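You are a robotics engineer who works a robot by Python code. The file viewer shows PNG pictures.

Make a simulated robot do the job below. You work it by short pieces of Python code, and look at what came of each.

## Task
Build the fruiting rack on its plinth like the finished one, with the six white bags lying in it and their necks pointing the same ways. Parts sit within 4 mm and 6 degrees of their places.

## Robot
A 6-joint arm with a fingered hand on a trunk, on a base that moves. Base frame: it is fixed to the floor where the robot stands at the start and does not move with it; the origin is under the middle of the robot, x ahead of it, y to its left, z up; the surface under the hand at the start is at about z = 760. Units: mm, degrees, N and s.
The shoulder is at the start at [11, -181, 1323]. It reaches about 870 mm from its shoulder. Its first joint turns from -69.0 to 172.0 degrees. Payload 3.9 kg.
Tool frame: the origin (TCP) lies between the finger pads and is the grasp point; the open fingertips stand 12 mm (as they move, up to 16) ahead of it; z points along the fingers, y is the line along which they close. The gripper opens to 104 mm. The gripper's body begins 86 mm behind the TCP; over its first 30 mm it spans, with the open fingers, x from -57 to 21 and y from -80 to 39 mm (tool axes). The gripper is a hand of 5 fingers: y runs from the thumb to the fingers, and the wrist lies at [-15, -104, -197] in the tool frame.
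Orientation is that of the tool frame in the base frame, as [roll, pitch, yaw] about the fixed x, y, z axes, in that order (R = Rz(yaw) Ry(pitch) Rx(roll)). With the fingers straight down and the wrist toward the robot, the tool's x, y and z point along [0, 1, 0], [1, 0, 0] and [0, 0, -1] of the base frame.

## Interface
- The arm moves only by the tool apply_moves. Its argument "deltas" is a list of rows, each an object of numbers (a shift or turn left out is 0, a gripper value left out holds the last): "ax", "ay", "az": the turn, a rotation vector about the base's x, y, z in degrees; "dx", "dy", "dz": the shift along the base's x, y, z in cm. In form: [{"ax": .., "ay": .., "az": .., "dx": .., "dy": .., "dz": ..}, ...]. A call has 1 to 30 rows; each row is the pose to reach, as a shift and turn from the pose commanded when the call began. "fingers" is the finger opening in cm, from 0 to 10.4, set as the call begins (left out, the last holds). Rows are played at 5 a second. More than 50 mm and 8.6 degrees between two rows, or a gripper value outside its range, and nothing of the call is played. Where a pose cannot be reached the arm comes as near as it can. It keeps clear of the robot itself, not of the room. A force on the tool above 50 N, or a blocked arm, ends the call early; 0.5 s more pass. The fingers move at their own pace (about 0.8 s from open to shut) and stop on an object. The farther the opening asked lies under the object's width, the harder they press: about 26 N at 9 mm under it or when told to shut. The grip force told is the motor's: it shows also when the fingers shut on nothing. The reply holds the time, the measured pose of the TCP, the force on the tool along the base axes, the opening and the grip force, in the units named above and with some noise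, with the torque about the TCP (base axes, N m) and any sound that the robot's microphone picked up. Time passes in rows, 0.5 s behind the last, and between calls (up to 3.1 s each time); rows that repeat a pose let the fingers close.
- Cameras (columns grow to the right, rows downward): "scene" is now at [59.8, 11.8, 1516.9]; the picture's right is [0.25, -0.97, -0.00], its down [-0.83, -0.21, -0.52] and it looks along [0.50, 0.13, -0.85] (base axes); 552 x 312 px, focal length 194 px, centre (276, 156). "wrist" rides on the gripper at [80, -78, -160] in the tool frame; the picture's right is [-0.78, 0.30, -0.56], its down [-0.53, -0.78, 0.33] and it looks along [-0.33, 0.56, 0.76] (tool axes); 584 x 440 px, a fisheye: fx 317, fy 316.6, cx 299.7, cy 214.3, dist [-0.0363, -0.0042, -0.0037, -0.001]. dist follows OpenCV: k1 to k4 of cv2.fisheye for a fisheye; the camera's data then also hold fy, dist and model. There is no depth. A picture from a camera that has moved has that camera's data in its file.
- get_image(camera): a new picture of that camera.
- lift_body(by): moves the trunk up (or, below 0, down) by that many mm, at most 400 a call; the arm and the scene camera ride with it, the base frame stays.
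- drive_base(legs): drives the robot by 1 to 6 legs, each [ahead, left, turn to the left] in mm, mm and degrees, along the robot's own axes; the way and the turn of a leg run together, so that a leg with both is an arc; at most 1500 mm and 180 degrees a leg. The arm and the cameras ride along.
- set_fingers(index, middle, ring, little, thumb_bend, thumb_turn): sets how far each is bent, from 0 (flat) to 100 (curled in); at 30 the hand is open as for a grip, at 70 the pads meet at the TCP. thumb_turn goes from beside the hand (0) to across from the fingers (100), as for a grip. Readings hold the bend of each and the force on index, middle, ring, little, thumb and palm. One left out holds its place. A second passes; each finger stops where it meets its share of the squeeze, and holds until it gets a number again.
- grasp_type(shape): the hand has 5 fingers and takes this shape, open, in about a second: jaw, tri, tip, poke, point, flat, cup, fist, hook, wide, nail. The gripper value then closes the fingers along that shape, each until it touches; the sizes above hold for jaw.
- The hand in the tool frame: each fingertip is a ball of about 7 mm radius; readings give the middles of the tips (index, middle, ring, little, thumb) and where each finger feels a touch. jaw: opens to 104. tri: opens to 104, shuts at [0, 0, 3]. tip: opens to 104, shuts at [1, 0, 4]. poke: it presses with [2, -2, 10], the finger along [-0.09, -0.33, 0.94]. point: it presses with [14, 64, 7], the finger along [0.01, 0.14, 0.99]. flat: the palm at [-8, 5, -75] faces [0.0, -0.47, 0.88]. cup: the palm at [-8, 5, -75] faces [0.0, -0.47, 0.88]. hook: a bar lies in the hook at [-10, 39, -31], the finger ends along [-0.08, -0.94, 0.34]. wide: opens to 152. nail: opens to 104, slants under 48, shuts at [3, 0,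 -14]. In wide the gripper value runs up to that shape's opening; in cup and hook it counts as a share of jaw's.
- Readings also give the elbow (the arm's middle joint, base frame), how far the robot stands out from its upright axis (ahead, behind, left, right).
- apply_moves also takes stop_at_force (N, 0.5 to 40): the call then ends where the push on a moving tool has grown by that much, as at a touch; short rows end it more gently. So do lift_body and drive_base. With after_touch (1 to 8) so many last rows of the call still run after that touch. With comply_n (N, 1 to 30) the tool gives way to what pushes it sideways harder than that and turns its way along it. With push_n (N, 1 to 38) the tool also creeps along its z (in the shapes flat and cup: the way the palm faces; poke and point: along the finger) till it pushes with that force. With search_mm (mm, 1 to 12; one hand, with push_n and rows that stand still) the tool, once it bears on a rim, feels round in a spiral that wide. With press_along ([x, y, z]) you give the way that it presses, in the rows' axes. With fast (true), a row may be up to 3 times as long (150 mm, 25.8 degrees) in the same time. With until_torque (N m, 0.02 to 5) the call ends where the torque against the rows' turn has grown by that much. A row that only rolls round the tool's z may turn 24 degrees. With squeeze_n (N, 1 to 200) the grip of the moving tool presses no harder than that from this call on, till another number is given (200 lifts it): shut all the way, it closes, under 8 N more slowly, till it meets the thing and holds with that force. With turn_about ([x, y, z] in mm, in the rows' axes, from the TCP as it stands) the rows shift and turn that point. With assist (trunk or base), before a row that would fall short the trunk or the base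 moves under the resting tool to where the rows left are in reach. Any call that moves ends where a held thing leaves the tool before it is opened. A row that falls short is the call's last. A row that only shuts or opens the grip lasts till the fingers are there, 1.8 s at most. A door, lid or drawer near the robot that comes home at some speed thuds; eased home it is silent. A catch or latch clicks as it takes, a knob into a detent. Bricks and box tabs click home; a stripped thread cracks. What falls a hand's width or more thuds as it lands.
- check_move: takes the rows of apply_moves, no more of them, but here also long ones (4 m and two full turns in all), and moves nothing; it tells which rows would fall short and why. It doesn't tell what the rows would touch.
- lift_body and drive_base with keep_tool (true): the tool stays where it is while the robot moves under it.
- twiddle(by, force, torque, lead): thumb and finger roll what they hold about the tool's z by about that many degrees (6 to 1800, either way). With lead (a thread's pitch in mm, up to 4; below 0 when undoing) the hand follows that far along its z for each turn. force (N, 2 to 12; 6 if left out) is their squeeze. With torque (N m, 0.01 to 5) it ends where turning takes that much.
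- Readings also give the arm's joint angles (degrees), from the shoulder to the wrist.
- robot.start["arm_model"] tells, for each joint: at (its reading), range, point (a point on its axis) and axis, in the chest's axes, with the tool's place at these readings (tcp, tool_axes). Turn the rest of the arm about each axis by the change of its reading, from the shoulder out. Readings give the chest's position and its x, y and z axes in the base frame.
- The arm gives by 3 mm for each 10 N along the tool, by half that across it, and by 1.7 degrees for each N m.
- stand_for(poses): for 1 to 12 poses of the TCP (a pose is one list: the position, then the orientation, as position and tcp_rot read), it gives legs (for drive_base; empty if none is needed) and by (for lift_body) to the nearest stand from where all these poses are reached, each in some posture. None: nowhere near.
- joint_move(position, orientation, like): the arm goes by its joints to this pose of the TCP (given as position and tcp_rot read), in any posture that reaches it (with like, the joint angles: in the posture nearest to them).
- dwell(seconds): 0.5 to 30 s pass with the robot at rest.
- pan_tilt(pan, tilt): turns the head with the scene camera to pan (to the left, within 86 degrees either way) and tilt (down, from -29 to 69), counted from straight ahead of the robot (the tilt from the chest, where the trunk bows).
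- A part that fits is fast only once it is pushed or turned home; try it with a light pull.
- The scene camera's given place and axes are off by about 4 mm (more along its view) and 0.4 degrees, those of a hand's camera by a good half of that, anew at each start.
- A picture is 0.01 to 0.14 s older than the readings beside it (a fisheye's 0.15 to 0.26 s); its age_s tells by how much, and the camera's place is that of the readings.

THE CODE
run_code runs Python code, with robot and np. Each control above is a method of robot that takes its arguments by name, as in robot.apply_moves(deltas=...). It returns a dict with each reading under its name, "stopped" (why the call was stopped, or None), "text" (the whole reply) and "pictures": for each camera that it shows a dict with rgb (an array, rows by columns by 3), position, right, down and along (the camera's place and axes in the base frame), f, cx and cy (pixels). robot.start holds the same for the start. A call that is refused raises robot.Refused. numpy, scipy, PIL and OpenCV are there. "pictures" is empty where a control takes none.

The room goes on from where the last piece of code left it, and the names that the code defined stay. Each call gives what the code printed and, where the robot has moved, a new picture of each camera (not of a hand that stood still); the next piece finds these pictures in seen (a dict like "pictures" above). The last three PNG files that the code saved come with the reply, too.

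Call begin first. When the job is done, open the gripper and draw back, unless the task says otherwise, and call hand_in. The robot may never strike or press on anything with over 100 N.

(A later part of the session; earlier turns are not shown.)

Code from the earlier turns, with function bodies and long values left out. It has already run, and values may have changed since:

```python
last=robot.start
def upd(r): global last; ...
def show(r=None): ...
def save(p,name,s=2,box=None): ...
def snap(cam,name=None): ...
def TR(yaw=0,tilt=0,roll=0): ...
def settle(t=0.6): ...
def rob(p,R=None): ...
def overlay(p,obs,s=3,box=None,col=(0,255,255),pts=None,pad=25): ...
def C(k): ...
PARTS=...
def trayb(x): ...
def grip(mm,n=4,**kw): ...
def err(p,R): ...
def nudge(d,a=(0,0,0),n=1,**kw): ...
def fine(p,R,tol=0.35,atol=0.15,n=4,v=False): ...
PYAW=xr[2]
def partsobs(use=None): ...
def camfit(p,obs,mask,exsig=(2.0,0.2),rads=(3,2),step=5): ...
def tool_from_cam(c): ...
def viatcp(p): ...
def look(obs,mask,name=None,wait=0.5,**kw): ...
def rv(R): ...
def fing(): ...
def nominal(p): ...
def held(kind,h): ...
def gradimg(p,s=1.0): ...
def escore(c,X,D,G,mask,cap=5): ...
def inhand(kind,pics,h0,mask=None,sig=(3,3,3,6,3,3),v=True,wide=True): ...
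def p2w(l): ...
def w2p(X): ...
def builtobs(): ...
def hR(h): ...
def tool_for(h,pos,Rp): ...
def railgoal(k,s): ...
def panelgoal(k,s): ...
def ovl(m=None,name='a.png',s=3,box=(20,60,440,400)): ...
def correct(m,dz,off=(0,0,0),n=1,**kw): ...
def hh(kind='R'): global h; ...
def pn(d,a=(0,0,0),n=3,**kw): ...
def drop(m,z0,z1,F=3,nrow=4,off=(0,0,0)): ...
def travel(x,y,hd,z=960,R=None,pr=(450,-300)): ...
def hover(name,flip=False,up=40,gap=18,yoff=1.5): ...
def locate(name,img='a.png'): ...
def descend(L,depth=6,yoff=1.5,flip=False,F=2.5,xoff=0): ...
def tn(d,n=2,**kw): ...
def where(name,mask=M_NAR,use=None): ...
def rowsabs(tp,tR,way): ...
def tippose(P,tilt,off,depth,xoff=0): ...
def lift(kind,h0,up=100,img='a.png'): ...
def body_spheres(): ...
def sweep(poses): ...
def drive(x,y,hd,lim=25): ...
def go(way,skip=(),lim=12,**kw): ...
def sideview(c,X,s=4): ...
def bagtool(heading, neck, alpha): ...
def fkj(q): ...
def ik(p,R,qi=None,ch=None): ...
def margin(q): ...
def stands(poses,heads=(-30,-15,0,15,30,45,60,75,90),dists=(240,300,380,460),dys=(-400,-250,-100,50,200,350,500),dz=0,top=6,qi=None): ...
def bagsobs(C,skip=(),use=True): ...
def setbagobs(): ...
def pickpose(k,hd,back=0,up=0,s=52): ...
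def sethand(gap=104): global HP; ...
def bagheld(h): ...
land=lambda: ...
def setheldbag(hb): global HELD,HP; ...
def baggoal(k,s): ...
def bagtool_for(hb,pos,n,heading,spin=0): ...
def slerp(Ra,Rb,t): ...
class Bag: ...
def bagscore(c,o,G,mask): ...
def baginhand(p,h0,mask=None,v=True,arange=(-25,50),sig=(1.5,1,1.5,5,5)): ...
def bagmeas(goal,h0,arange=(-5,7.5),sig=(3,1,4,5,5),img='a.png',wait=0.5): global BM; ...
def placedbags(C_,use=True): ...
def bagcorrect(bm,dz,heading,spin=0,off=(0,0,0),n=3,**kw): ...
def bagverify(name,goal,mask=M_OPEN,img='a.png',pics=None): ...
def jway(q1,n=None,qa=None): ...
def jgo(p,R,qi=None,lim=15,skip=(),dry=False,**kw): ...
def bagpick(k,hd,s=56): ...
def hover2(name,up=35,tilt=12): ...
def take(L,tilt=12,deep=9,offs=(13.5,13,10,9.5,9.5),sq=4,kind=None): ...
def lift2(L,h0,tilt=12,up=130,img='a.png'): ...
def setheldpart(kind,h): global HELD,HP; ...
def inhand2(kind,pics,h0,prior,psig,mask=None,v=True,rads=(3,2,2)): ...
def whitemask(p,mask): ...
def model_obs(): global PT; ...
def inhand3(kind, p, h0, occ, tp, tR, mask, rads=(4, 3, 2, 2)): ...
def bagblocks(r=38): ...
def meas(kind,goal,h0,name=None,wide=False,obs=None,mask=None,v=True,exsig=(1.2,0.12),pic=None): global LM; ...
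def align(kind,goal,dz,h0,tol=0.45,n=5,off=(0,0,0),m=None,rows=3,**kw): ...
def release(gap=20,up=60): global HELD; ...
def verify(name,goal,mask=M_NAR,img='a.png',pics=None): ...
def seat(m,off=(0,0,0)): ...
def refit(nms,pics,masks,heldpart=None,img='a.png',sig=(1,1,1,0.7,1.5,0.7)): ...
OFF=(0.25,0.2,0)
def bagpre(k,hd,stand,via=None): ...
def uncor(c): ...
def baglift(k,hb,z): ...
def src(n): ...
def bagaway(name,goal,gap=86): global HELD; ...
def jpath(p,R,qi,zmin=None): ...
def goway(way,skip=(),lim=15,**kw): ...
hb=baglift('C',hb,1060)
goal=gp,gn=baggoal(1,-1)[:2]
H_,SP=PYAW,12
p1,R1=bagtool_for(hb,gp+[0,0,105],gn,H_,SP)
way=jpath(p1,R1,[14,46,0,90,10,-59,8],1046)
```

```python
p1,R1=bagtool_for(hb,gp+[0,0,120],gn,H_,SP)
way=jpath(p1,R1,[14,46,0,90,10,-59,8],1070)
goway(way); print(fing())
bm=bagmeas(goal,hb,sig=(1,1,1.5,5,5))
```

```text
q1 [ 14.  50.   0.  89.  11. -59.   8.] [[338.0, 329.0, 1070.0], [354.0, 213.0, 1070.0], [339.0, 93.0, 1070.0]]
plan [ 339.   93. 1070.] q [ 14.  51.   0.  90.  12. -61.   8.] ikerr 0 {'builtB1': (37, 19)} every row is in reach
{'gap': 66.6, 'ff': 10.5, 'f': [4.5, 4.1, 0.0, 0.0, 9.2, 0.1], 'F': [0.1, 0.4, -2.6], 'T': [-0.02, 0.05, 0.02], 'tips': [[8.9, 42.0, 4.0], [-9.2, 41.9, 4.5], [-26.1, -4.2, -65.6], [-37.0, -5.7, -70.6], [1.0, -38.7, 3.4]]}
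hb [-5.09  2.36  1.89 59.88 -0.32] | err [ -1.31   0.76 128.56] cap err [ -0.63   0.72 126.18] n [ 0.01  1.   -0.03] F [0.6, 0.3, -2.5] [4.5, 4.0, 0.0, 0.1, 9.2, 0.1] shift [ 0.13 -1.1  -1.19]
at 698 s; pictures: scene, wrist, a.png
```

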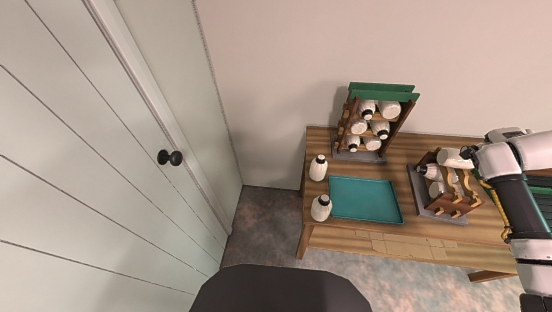

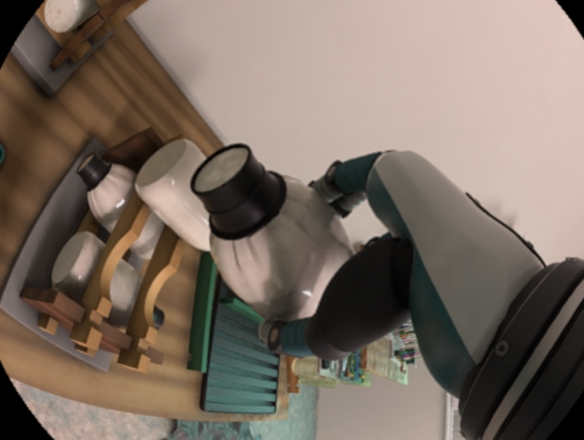

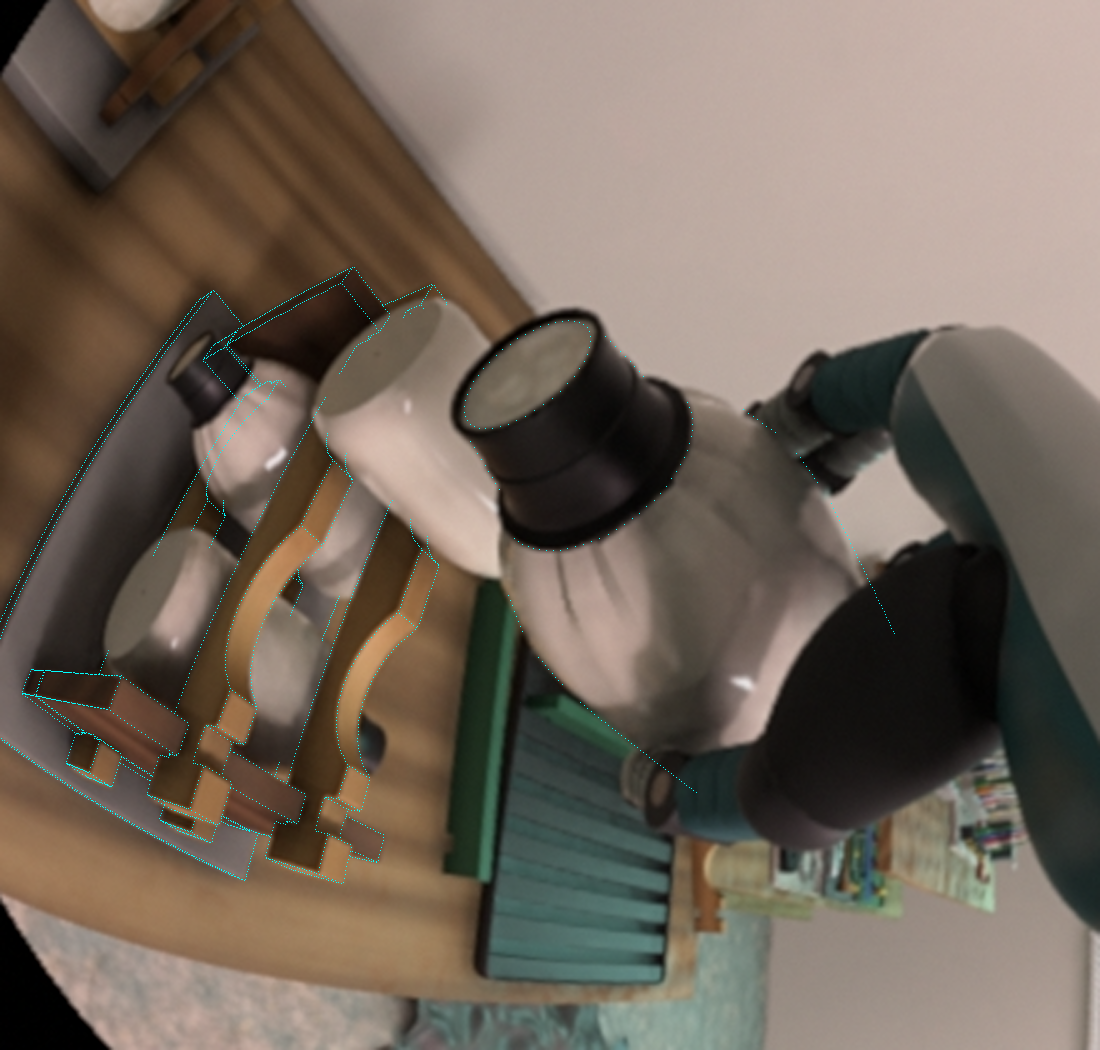

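```python
SP=15
bagcorrect(bm,45,H_,SP,stop_at_force=3); bm=bagmeas(goal,bm['hb'],sig=(1,1,1.5,5,5),img=None)
bagcorrect(bm,10,H_,SP,stop_at_force=3); bm=bagmeas(goal,bm['hb'],sig=(1,1,1.5,5,5)); show()
```

```text
bagcorrect [  1.35  -0.72 -83.52] [ 1.57 -3.1   0.48] free
hb [-4.22  1.93  1.47 59.29  0.49] | err [ 0.57 -0.71 45.19] cap err [ 1.65 -0.72 46.37] n [0.01 1.   0.01] F [0.3, 0.0, -3.5] [4.6, 3.7, 0.0, 0.1, 8.8, 0.0] shift [ 0.58 -0.77 -1.94]
bagcorrect [ -0.64   0.66 -35.25] [-0.77  0.15  0.7 ] free
hb [-4.78  2.08  1.86 58.33 -0.37] | err [-0.4  -0.48  9.98] cap err [-1.79 -0.5  11.31] n [-0.02  1.    0.02] F [0.3, 0.3, -2.8] [4.7, 3.9, 0.0, 0.0, 9.2, 0.2] shift [ 0.59 -0.11 -1.18]
t 705.4 pos [339.8, 92.2, 950.6] rot [163.0, 29.5, 82.6] F [0.3, 0.3, -2.8] T [0.04, 0.0, -0.05] gap 66.4 ff 9.4 [4.7, 3.9, 0.0, 0.0, 9.2, 0.2] stop None
   q [9.1, 41.5, 0.0, 78.0, 1.3, -41.1, 12.5] elbow [-114.2, 239.7, 1081.5] base [-262.8, 620.9, 9.8] trunk [-425.0, 32.0]
at 705 s; pictures: scene, wrist, a.png
```

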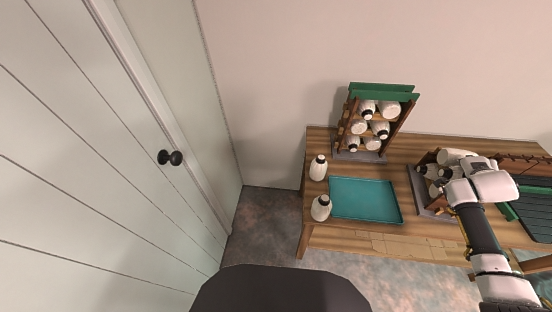

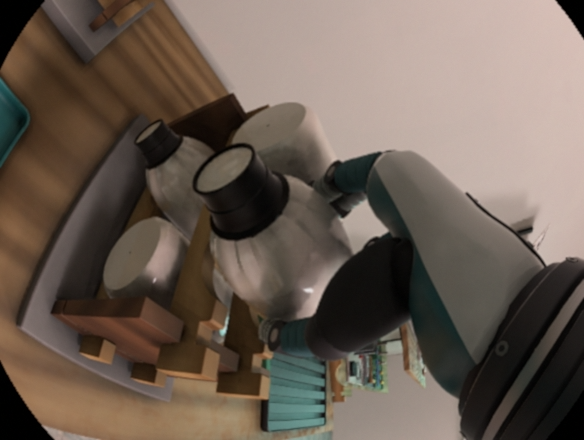

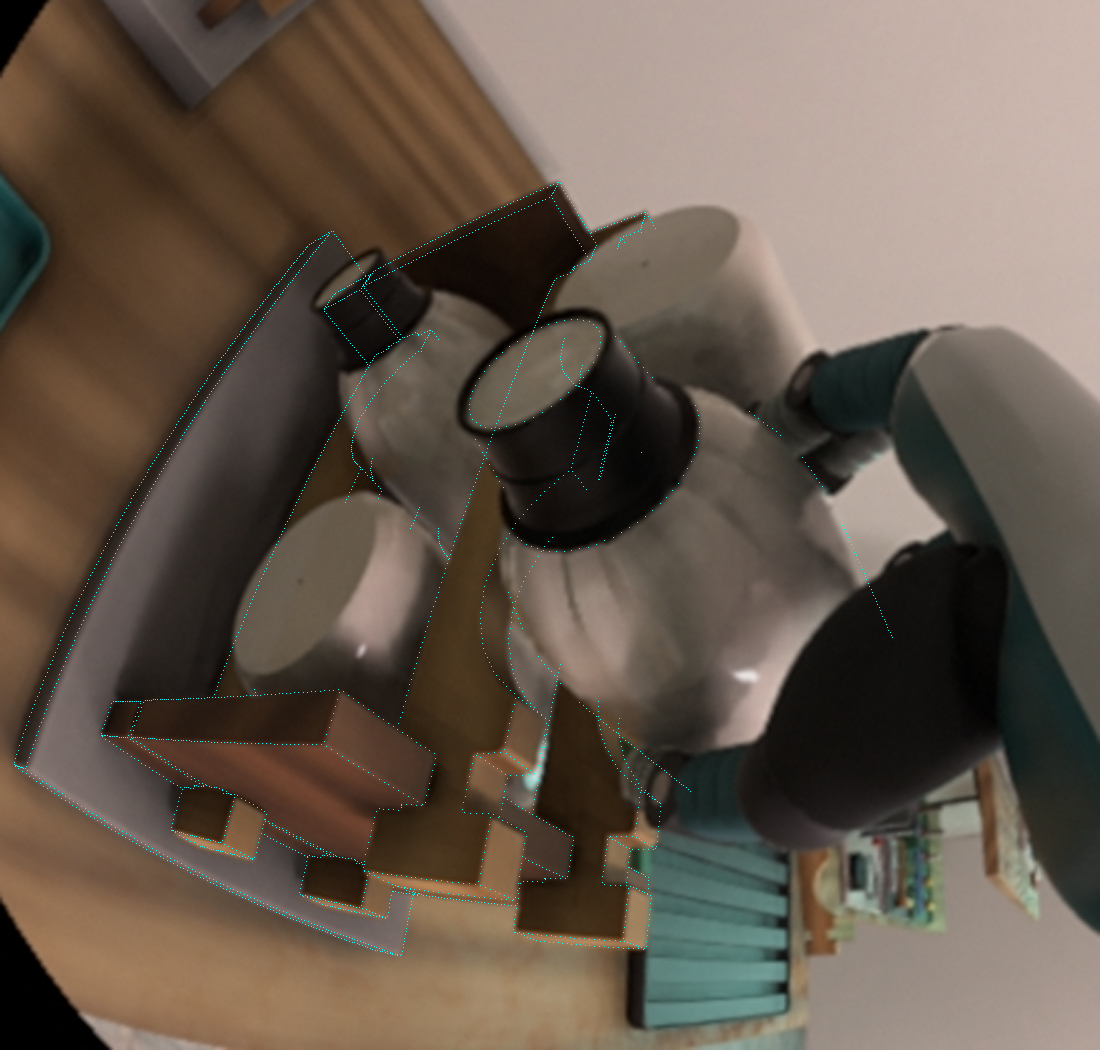

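```python
bagcorrect(bm,-6,H_,SP,n=6,stop_at_force=2.8); bm=bagmeas(goal,bm['hb'],sig=(1,1,1.5,5,5)); show(); print(last.get('touch'))
```

```text
bagcorrect [  0.47   0.49 -16.06] [-0.86 -0.2  -0.91] stopped in row 6: the force on
hb [-5.25  2.54  2.9  58.58  0.32] | err [ 0.59 -1.39 -0.98] cap err [ 1.16 -1.39 -1.02] n [ 0.01  1.   -0.  ] F [-0.6, -1.4, -1.2] [4.6, 4.0, 0.0, 0.0, 9.3, 0.0] shift [ 0.12 -1.57 -1.31]
t 707.6 pos [340.7, 93.7, 940.2] rot [162.8, 30.4, 82.0] F [-0.6, -1.4, -1.2] T [-0.02, 0.02, -0.02] gap 66.3 ff 9.8 [4.6, 4.0, 0.0, 0.0, 9.3, 0.0] stop None
   q [9.7, 39.7, 0.0, 75.8, -1.9, -39.7, 13.2] elbow [-111.7, 247.7, 1077.9] base [-262.8, 620.9, 9.8] trunk [-425.0, 32.0]
[[8.0, 37.7, 2.1], [-8.8, 37.6, 4.1], None, None, [0.2, -33.6, 2.7]]
at 708 s; pictures: scene, wrist, a.png
```

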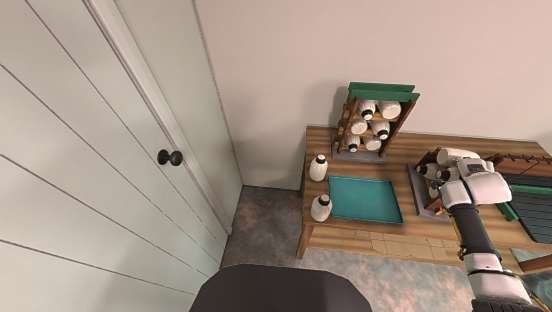

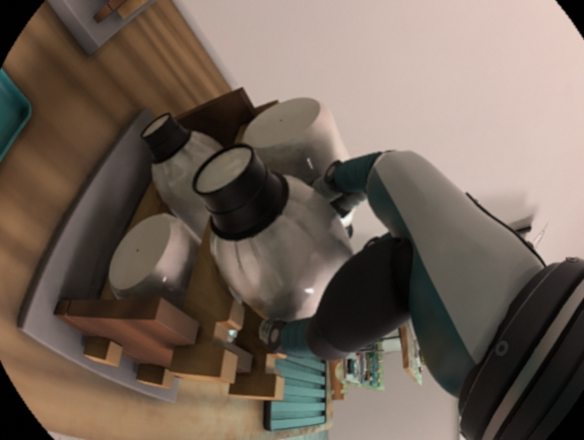

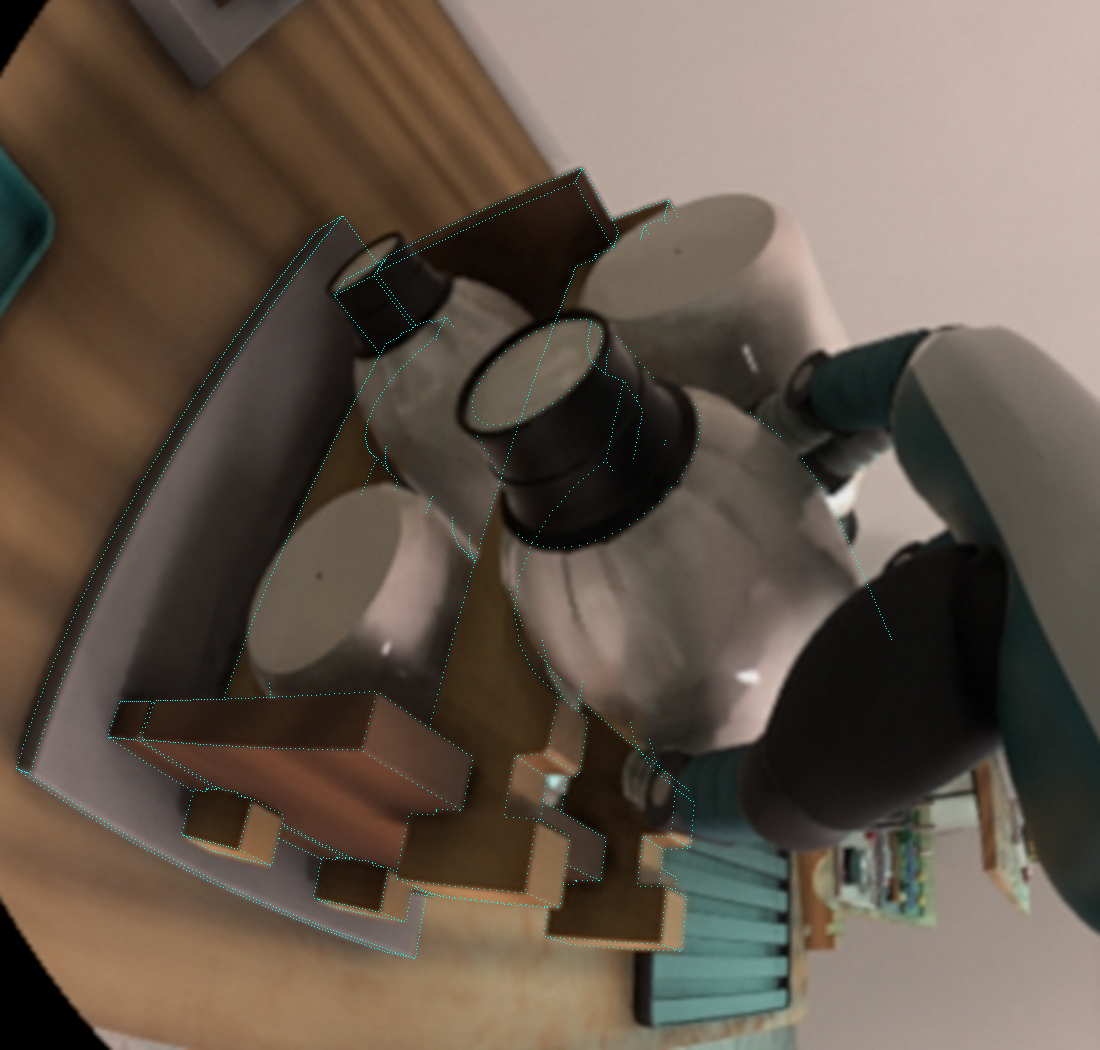

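```python
pn((0,0.4,-0.7),n=2); print(fing())
r=grip(84,6); print(fing(),r.get('touch'))
assert max(last['finger forces'])<1
bagaway('B4',goal,84)
```

```text
{'gap': 66.3, 'ff': 10.5, 'f': [4.4, 4.1, 0.1, 0.0, 9.3, 0.0], 'F': [-0.4, -0.1, -0.8], 'T': [-0.08, 0.04, 0.0], 'tips': [[8.9, 42.0, 4.0], [-9.2, 42.7, 4.0], [-26.1, -4.2, -65.6], [-37.0, -5.7, -70.6], [0.1, -39.0, 2.5]]}
{'gap': 86.2, 'ff': 0.0, 'f': [0.0, 0.0, 0.0, 0.0, 0.0, 0.0], 'F': [0.3, 0.5, 0.7], 'T': [-0.03, -0.02, -0.01], 'tips': [[9.0, 48.2, 3.3], [-9.3, 49.4, 3.6], [-25.2, -7.3, -55.6], [-36.0, -8.0, -62.3], [-0.7, -50.8, 3.1]]} None
None {'gap': 86.2, 'ff': 0.1, 'f': [0.0, 0.0, 0.1, 0.0, 0.0, 0.0], 'F': [-0.6, 0.0, 0.4], 'T': [-0.01, 0.0, 0.0], 'tips': [[9.0, 48.2, 3.3], [-9.3, 49.4, 3.6], [-25.2, -7.3, -55.6], [-36.0, -8.0, -62.3], [-0.7, -50.8, 3.1]]}
bagverify B4 [ 1.6  -0.63 -2.04 -0.8   0.31]
at 714 s; pictures: scene, wrist, a.png
```

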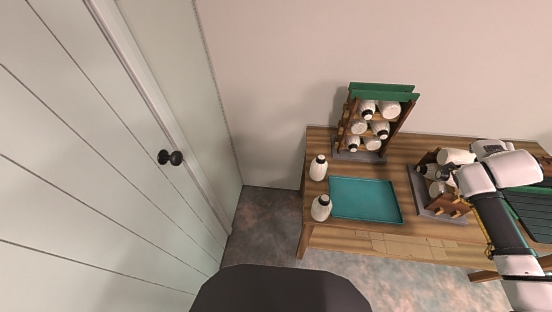

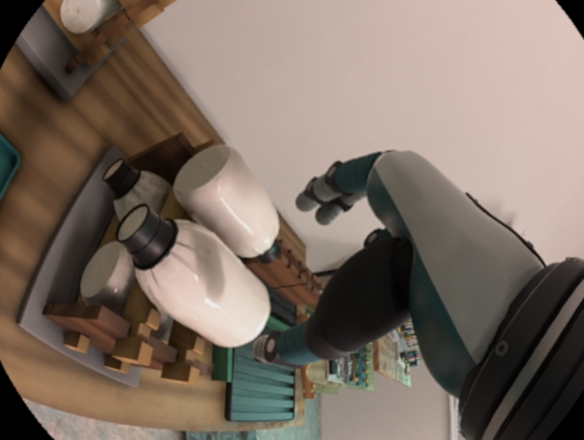

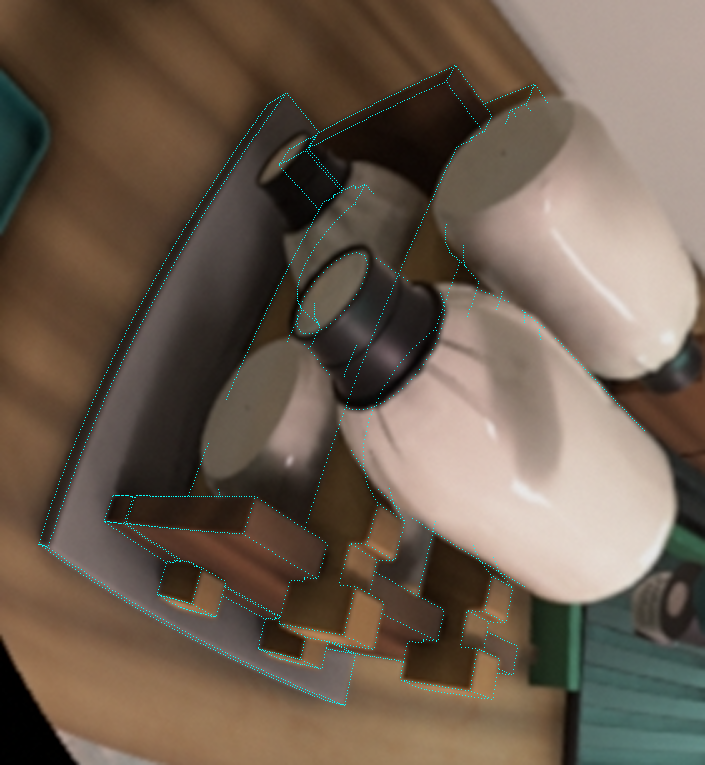

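```python
print(PARTS)
go(rob((480,-380,1070),TR(-5,10))); grip(18,3,squeeze_n=4); sethand(18)
pv1=snap('wrist')
drive(-80,20,15); show()
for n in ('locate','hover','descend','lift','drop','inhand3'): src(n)
```

```text
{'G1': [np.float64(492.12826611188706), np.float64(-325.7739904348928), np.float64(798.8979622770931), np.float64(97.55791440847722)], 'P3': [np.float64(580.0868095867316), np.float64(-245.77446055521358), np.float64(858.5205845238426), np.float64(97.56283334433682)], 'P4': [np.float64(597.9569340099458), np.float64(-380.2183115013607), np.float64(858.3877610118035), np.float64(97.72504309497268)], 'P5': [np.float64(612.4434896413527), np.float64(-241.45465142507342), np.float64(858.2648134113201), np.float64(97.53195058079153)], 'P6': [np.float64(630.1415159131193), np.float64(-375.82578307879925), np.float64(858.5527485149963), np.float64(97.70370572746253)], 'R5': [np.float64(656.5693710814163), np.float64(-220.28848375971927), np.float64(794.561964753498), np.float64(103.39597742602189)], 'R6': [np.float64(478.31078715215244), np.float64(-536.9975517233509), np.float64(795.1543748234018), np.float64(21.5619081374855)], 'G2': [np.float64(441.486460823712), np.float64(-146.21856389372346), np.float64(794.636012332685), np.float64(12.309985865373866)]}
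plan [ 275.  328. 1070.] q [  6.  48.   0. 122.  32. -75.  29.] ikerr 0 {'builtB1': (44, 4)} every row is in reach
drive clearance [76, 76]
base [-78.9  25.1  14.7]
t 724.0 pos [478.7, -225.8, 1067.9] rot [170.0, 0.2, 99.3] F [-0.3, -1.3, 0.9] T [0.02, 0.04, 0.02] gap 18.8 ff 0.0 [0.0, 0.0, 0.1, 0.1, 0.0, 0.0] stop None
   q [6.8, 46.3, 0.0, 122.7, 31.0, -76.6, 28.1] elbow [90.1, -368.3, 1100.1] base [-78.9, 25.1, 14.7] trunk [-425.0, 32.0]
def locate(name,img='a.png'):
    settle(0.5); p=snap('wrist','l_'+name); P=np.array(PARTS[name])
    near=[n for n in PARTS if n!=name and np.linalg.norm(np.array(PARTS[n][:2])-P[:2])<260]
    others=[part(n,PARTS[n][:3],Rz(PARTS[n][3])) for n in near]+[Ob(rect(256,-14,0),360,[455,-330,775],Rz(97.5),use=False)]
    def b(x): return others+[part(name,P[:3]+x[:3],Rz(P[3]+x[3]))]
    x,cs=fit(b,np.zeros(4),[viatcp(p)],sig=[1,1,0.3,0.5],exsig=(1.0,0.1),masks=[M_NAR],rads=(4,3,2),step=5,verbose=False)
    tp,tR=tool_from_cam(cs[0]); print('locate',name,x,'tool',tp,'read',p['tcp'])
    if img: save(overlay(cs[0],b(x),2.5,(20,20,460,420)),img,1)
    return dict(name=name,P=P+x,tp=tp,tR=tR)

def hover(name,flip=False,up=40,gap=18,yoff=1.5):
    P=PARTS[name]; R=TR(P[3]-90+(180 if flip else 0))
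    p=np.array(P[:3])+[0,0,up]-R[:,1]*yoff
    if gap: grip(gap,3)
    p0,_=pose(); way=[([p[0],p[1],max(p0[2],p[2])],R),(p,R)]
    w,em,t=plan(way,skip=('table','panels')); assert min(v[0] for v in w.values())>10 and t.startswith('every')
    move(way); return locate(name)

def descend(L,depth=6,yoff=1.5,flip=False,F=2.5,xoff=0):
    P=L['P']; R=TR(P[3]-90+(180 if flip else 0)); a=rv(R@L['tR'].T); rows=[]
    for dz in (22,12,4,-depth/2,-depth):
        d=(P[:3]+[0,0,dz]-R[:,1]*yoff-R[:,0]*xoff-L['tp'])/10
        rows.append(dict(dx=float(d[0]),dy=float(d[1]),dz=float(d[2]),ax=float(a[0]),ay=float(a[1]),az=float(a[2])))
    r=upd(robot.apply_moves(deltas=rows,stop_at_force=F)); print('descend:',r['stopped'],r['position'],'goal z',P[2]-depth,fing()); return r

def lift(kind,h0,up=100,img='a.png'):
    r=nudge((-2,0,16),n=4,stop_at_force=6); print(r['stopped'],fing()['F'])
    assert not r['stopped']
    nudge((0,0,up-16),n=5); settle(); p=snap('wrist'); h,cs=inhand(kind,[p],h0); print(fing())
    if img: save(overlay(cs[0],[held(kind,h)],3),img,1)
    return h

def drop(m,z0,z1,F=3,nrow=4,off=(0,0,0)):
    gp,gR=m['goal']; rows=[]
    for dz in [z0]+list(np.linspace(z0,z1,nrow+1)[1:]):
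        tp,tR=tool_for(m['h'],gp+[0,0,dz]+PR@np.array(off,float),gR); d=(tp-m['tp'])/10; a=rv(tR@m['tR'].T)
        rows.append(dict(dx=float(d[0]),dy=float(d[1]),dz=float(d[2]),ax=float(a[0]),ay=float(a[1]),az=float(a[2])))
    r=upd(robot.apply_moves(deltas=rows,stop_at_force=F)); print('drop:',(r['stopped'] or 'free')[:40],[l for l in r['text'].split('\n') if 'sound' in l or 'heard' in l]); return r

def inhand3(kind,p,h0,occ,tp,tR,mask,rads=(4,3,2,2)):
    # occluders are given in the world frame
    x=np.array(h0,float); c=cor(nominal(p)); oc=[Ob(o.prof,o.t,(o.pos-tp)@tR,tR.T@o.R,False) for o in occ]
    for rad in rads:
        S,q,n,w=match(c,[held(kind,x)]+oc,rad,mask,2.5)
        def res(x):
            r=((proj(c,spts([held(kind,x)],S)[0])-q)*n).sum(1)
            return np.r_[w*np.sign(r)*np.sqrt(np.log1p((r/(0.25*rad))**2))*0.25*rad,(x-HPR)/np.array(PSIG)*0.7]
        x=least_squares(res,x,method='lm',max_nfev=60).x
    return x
at 724 s; pictures: scene, wrist
```

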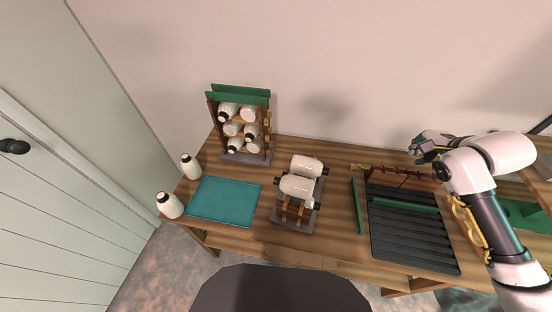

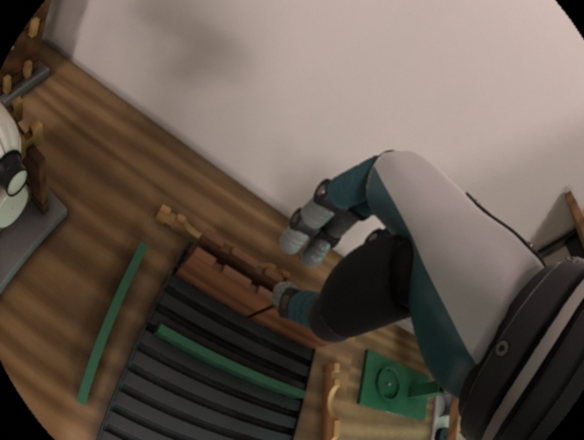

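```python
L=hover2('P3'); show()
```

```text
plan [ 578. -246.  894.] q [ 18.  25.   0.  80.  22. -49.   3.] ikerr 0 {} every row is in reach
locate P3 [-0.13  0.17  0.1  -0.5 ] tool [ 577.13 -247.28  895.04] read [ 577.6 -247.8  895.2]
t 727.3 pos [577.6, -247.8, 895.2] rot [168.1, 0.1, 97.6] F [0.9, 0.1, 0.1] T [-0.01, 0.0, 0.0] gap 18.8 ff 0.0 [0.0, 0.0, 0.1, 0.0, 0.0, 0.1] stop None
   q [17.2, 25.4, 0.0, 81.0, 21.2, -50.0, 4.1] elbow [126.9, -262.5, 1044.7] base [-78.9, 25.1, 14.7] trunk [-425.0, 32.0]
at 727 s; pictures: scene, wrist, a.png
```

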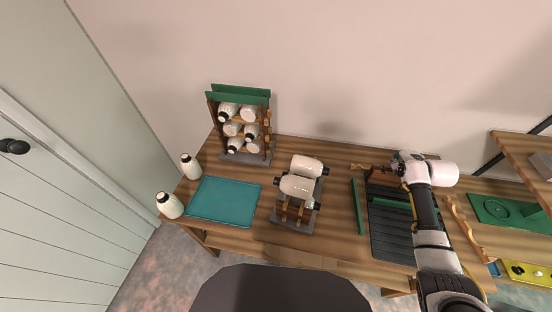

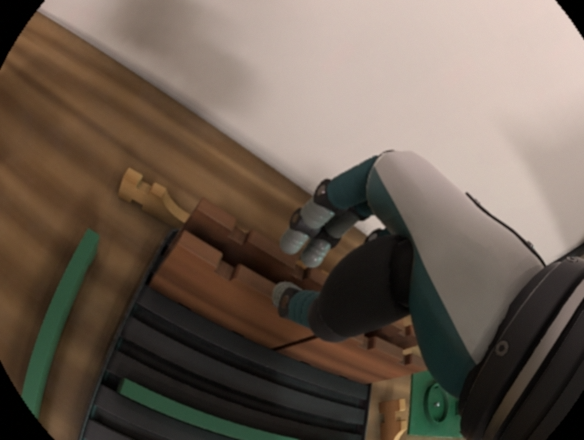

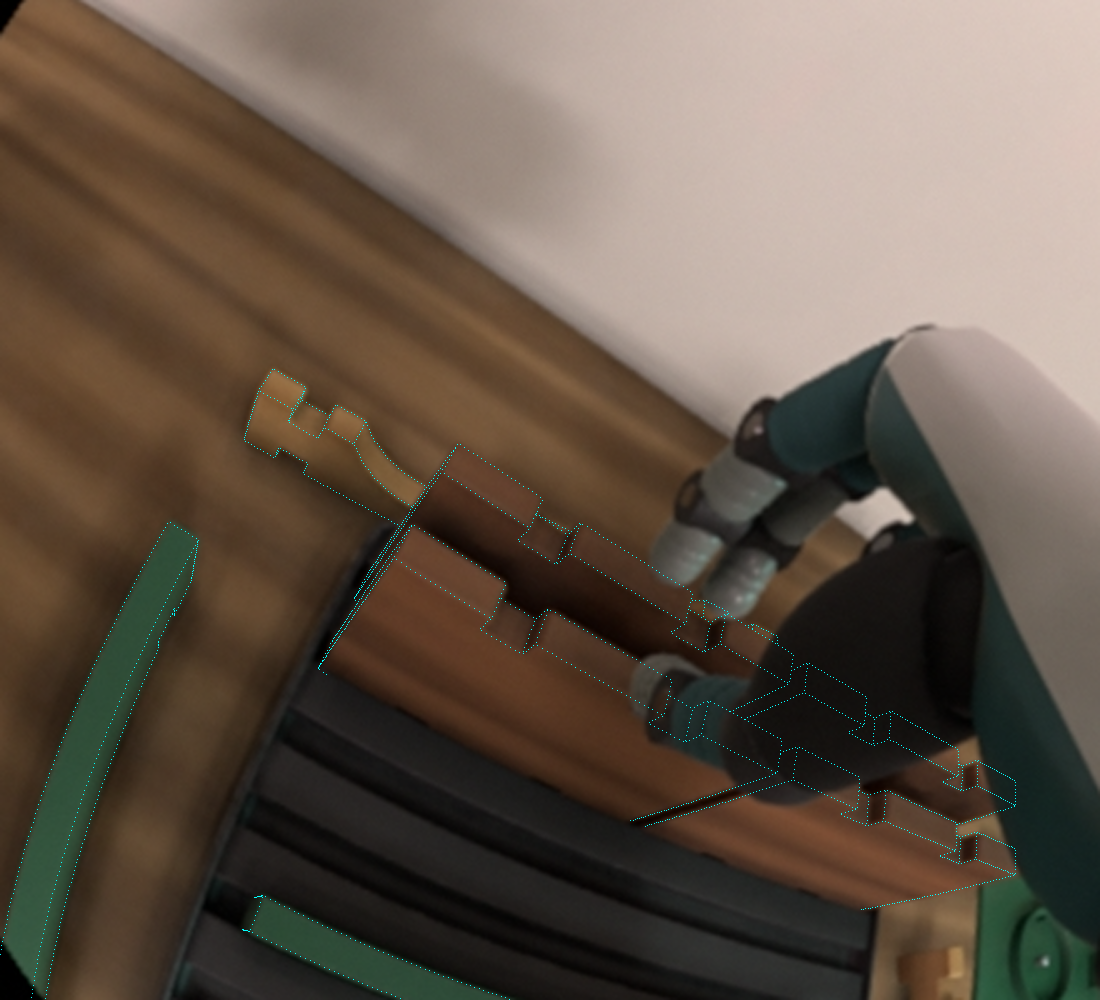

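```python
h=take(L,offs=(13.5,12,8,7,7),deep=10)
upd(robot.set_fingers(index=75,middle=75)); print(fing())
h=lift2(L,h,up=130); show()
```

```text
take: free [572.1, -246.2, 850.3] [ 570.82 -246.74  849.36] [0.2, -0.5, -0.3] [0.0, 0.0, 0.0, 0.0, 0.0, 0.0] None
free [574.6, -244.9, 850.0] [0.4, -0.2, 0.3] [1.2, 2.3, 0.1, 0.1, 3.5, 0.0] [[8.2, 5.2, 2.4], [-8.5, 5.0, 3.3], None, None, [0.5, -7.1, 4.5]]
{'gap': 10.6, 'ff': 4.3, 'f': [1.3, 1.9, 0.0, 0.0, 3.3, 0.0], 'F': [-0.1, -0.5, -0.2], 'T': [-0.05, 0.0, 0.0], 'tips': [[8.4, 10.0, 3.1], [-7.8, 10.5, 3.6], [-24.7, -6.3, -60.8], [-35.8, -7.2, -67.1], [0.4, -12.4, 3.4]]} [[8.7, 5.6, 2.8], [-7.9, 5.4, 2.3], None, None, [0.2, -6.6, 3.1]]
inhand 837 [ -0.73  -0.34 -11.28   5.41   0.1   -0.51]
inhand 835 [ -0.69  -0.49 -11.57   5.37   0.07  -0.49]
inhand 834 [ -0.69  -3.43 -13.26   2.56  -0.15   1.96]
{'gap': 10.1, 'ff': 4.0, 'f': [1.7, 2.0, 0.0, 0.0, 3.8, 0.0], 'F': [-0.6, 0.4, 1.1], 'T': [-0.01, 0.0, 0.02], 'tips': [[8.4, 10.0, 3.1], [-7.8, 10.5, 3.6], [-25.3, -5.6, -61.6], [-36.8, -7.2, -68.2], [0.7, -13.7, 3.1]]}
lift None [-0.3, 0.0, -0.9]
inhand 788 [-1.29  1.17 -6.71  4.99  1.33  1.21]
inhand 766 [-1.35  0.38 -7.04  4.67  1.16  2.22]
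inhand 673 [-1.63  1.   -6.34  5.06 -0.59  2.78]
{'gap': 10.1, 'ff': 3.7, 'f': [1.8, 1.7, 0.1, 0.1, 3.6, 0.0], 'F': [-0.1, 0.0, -1.1], 'T': [-0.04, -0.01, -0.01], 'tips': [[8.4, 10.0, 3.1], [-7.8, 10.5, 3.6], [-25.3, -5.6, -61.6], [-36.8, -7.2, -68.2], [0.7, -13.7, 3.1]]}
t 737.8 pos [560.8, -247.5, 981.3] rot [179.7, 0.1, 97.0] F [-0.1, 0.0, -1.1] T [-0.04, -0.01, -0.01] gap 10.1 ff 3.7 [1.8, 1.7, 0.1, 0.1, 3.6, 0.0] stop None
   q [25.1, 28.7, 0.0, 89.7, 23.8, -77.6, 6.8] elbow [161.4, -267.7, 1073.4] base [-78.9, 25.1, 14.7] trunk [-425.0, 32.0]
at 738 s; pictures: scene, wrist, a.png
```

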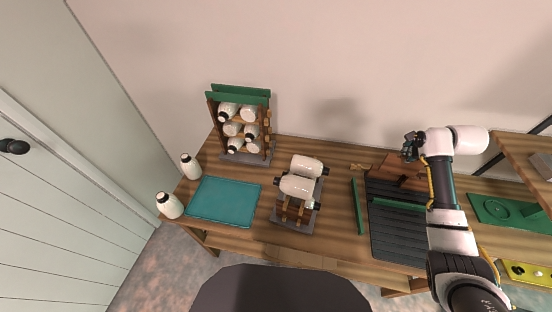

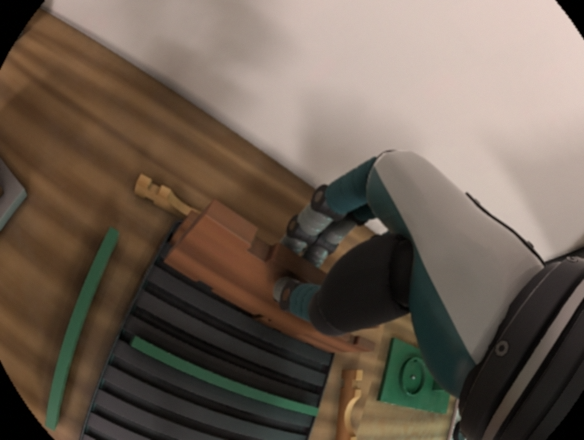

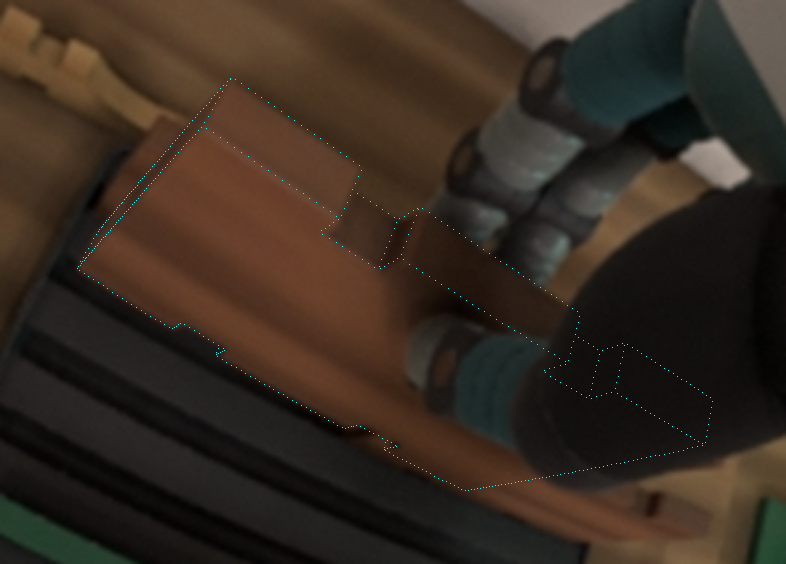

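```python
goal=panelgoal(1,1); print(goal[0])
ps=[tool_for(h,goal[0]+[0,0,dz],goal[1]) for dz in (105,0)]
stands(ps,heads=(10,20,30),dists=(240,300,380,460),dys=(200,300,350,400,500),top=6)
go(rob((500,-350,1110),TR(-5,0))); settle(); h,cs=inhand('P',[snap('wrist')],[-0.7,-0.4,-11,5,0,0]); save(overlay(cs[0],[held('P',h)],3),'a.png',1)
```

```text
[490.15  89.43 997.78]
  52 (-240, 441, 30) [[13, 70, 81, 53, -61, 22], [11, 59, 74, 45, -53, 18]]
  51 (-166, 491, 20) [[13, 68, 90, 53, -64, 20], [10, 57, 83, 45, -55, 15]]
  47 (-233, 391, 30) [[16, 65, 88, 45, -68, 27], [12, 55, 81, 37, -58, 24]]
  45 (-159, 441, 20) [[15, 62, 97, 46, -70, 25], [10, 52, 90, 37, -60, 21]]
  44 (-119, 591, 10) [[30, 57, 79, 53, -71, -3], [23, 51, 72, 50, -59, -7]]
  42 (-247, 491, 30) [[16, 72, 72, 58, -59, 12], [15, 61, 64, 52, -50, 7]]
plan [ 494. -187. 1110.] q [  29.   28.    0.  114.   25. -104.   15.] ikerr 0 {} every row is in reach
inhand 766 [-0.95  0.78 -8.28  4.38  0.88  0.91]
inhand 766 [-0.99  0.92 -7.99  4.42  0.89  0.92]
inhand 766 [-0.99  0.93 -7.97  4.42  0.89  0.92]
at 740 s; pictures: scene, wrist, a.png
```

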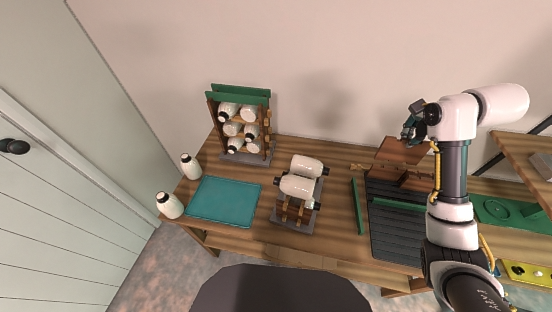

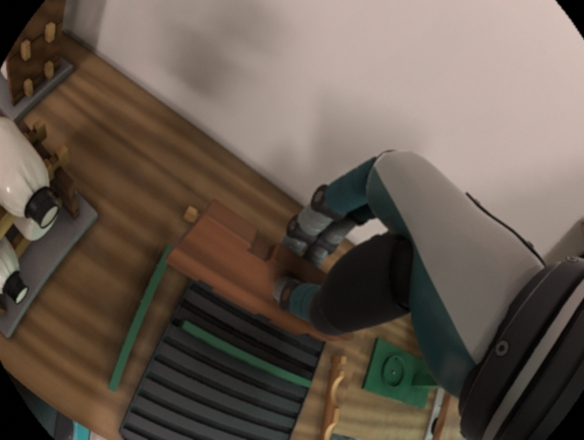

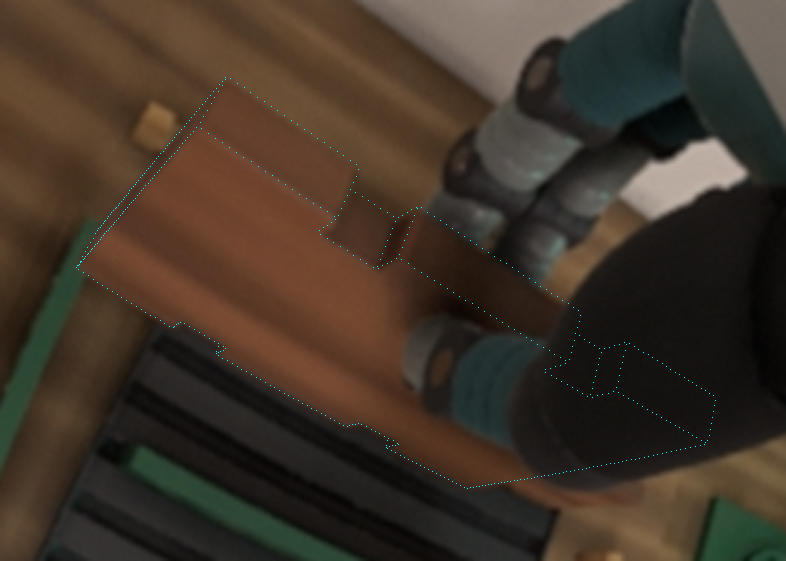

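```python
h=np.array([-0.5,0.1,-9.3,4.4,0.6,0.6]); HPR=np.r_[h[:3],5,0,0]
drive(-170,450,22)
go(tool_for(h,goal[0]+[0,0,105],goal[1]))
m=meas('P',goal,h,wide=True); ovl(); show()
```

```text
drive clearance [40, 36]
base [-170.5  443.7   21.8]
plan [ 491.   90. 1093.] q [ 11.  67.   0.  96.  50. -66.  28.] ikerr 0 {'model': (31, 5), 'builtB1': (28, 20)} every row is in reach
h [-0.79 -0.83 -9.58  3.49  1.04  0.96] | err ends [ -1.21  -2.22 104.25] [ -1.7   -2.22 103.8 ] rot [ 0.45 -0.91 -0.51] F [-0.7, -0.3, -0.4] cam shift [-0.55  0.49 -0.51]
t 746.6 pos [489.4, 86.7, 1092.8] rot [175.5, 0.5, 91.1] F [-0.7, -0.3, -0.4] T [0.03, 0.01, 0.0] gap 10.0 ff 3.7 [1.9, 1.7, 0.0, 0.1, 3.7, 0.0] stop None
   q [10.0, 68.6, 0.0, 97.1, 49.7, -65.9, 29.3] elbow [70.1, 11.5, 1207.9] base [-170.5, 443.7, 21.8] trunk [-425.0, 32.0]
at 747 s; pictures: scene, wrist, a.png
```

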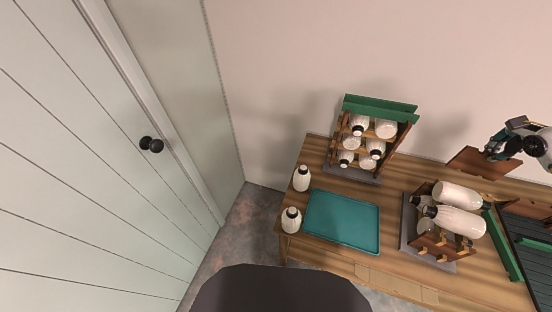

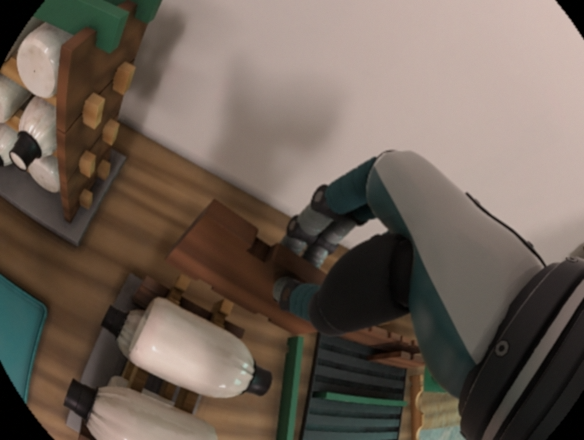

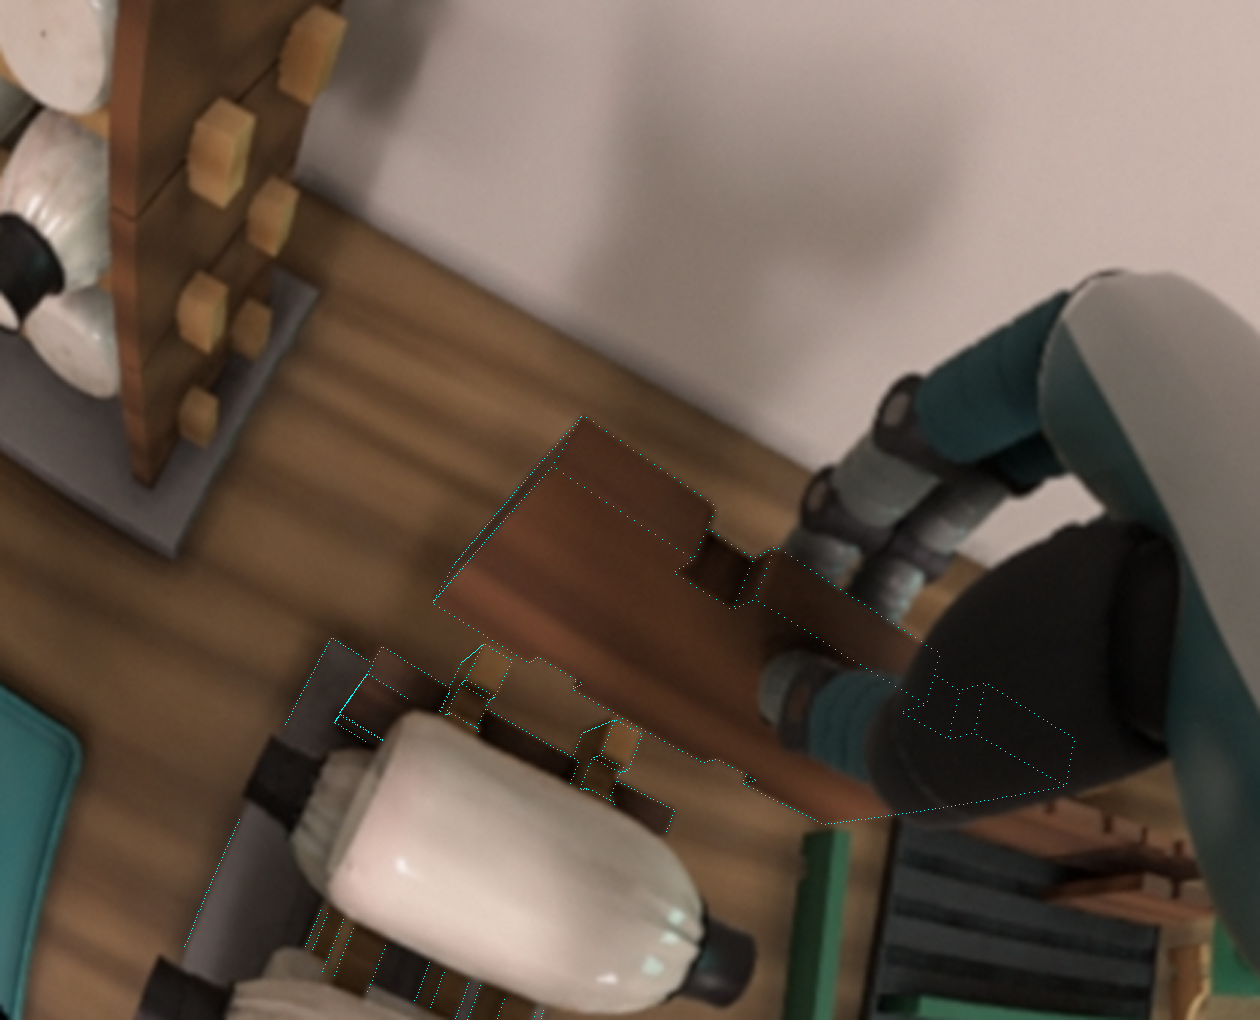

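```python
correct(m,22,OFF,n=4,stop_at_force=3); m=align('P',goal,21,m['h'],tol=1.0,n=3,off=OFF); ovl(); print(fing())
```

```text
h [-0.86 -0.64 -9.28  3.61  1.25  0.77] | err ends [ 0.87  2.35 22.93] [ 1.05  2.35 22.45] rot [ 0.49 -0.27  0.18] F [0.0, 0.5, -1.4] cam shift [ 0.82 -0.11 -0.25]
h [-0.88 -0.73 -9.55  3.41  1.37  0.71] | err ends [ 0.33  0.34 20.96] [ 0.61  0.34 20.87] rot [ 0.09 -0.09  0.28] F [0.4, -0.9, -1.6] cam shift [-0.63 -1.37  0.49]
{'gap': 10.0, 'ff': 3.7, 'f': [1.9, 1.8, 0.0, 0.0, 3.6, 0.0], 'F': [0.4, -0.9, -1.6], 'T': [0.04, 0.03, 0.0], 'tips': [[8.4, 10.0, 3.1], [-7.8, 10.5, 3.6], [-25.3, -5.6, -61.6], [-36.8, -7.2, -68.2], [0.7, -13.7, 3.1]]}
at 752 s; pictures: scene, wrist, a.png
```

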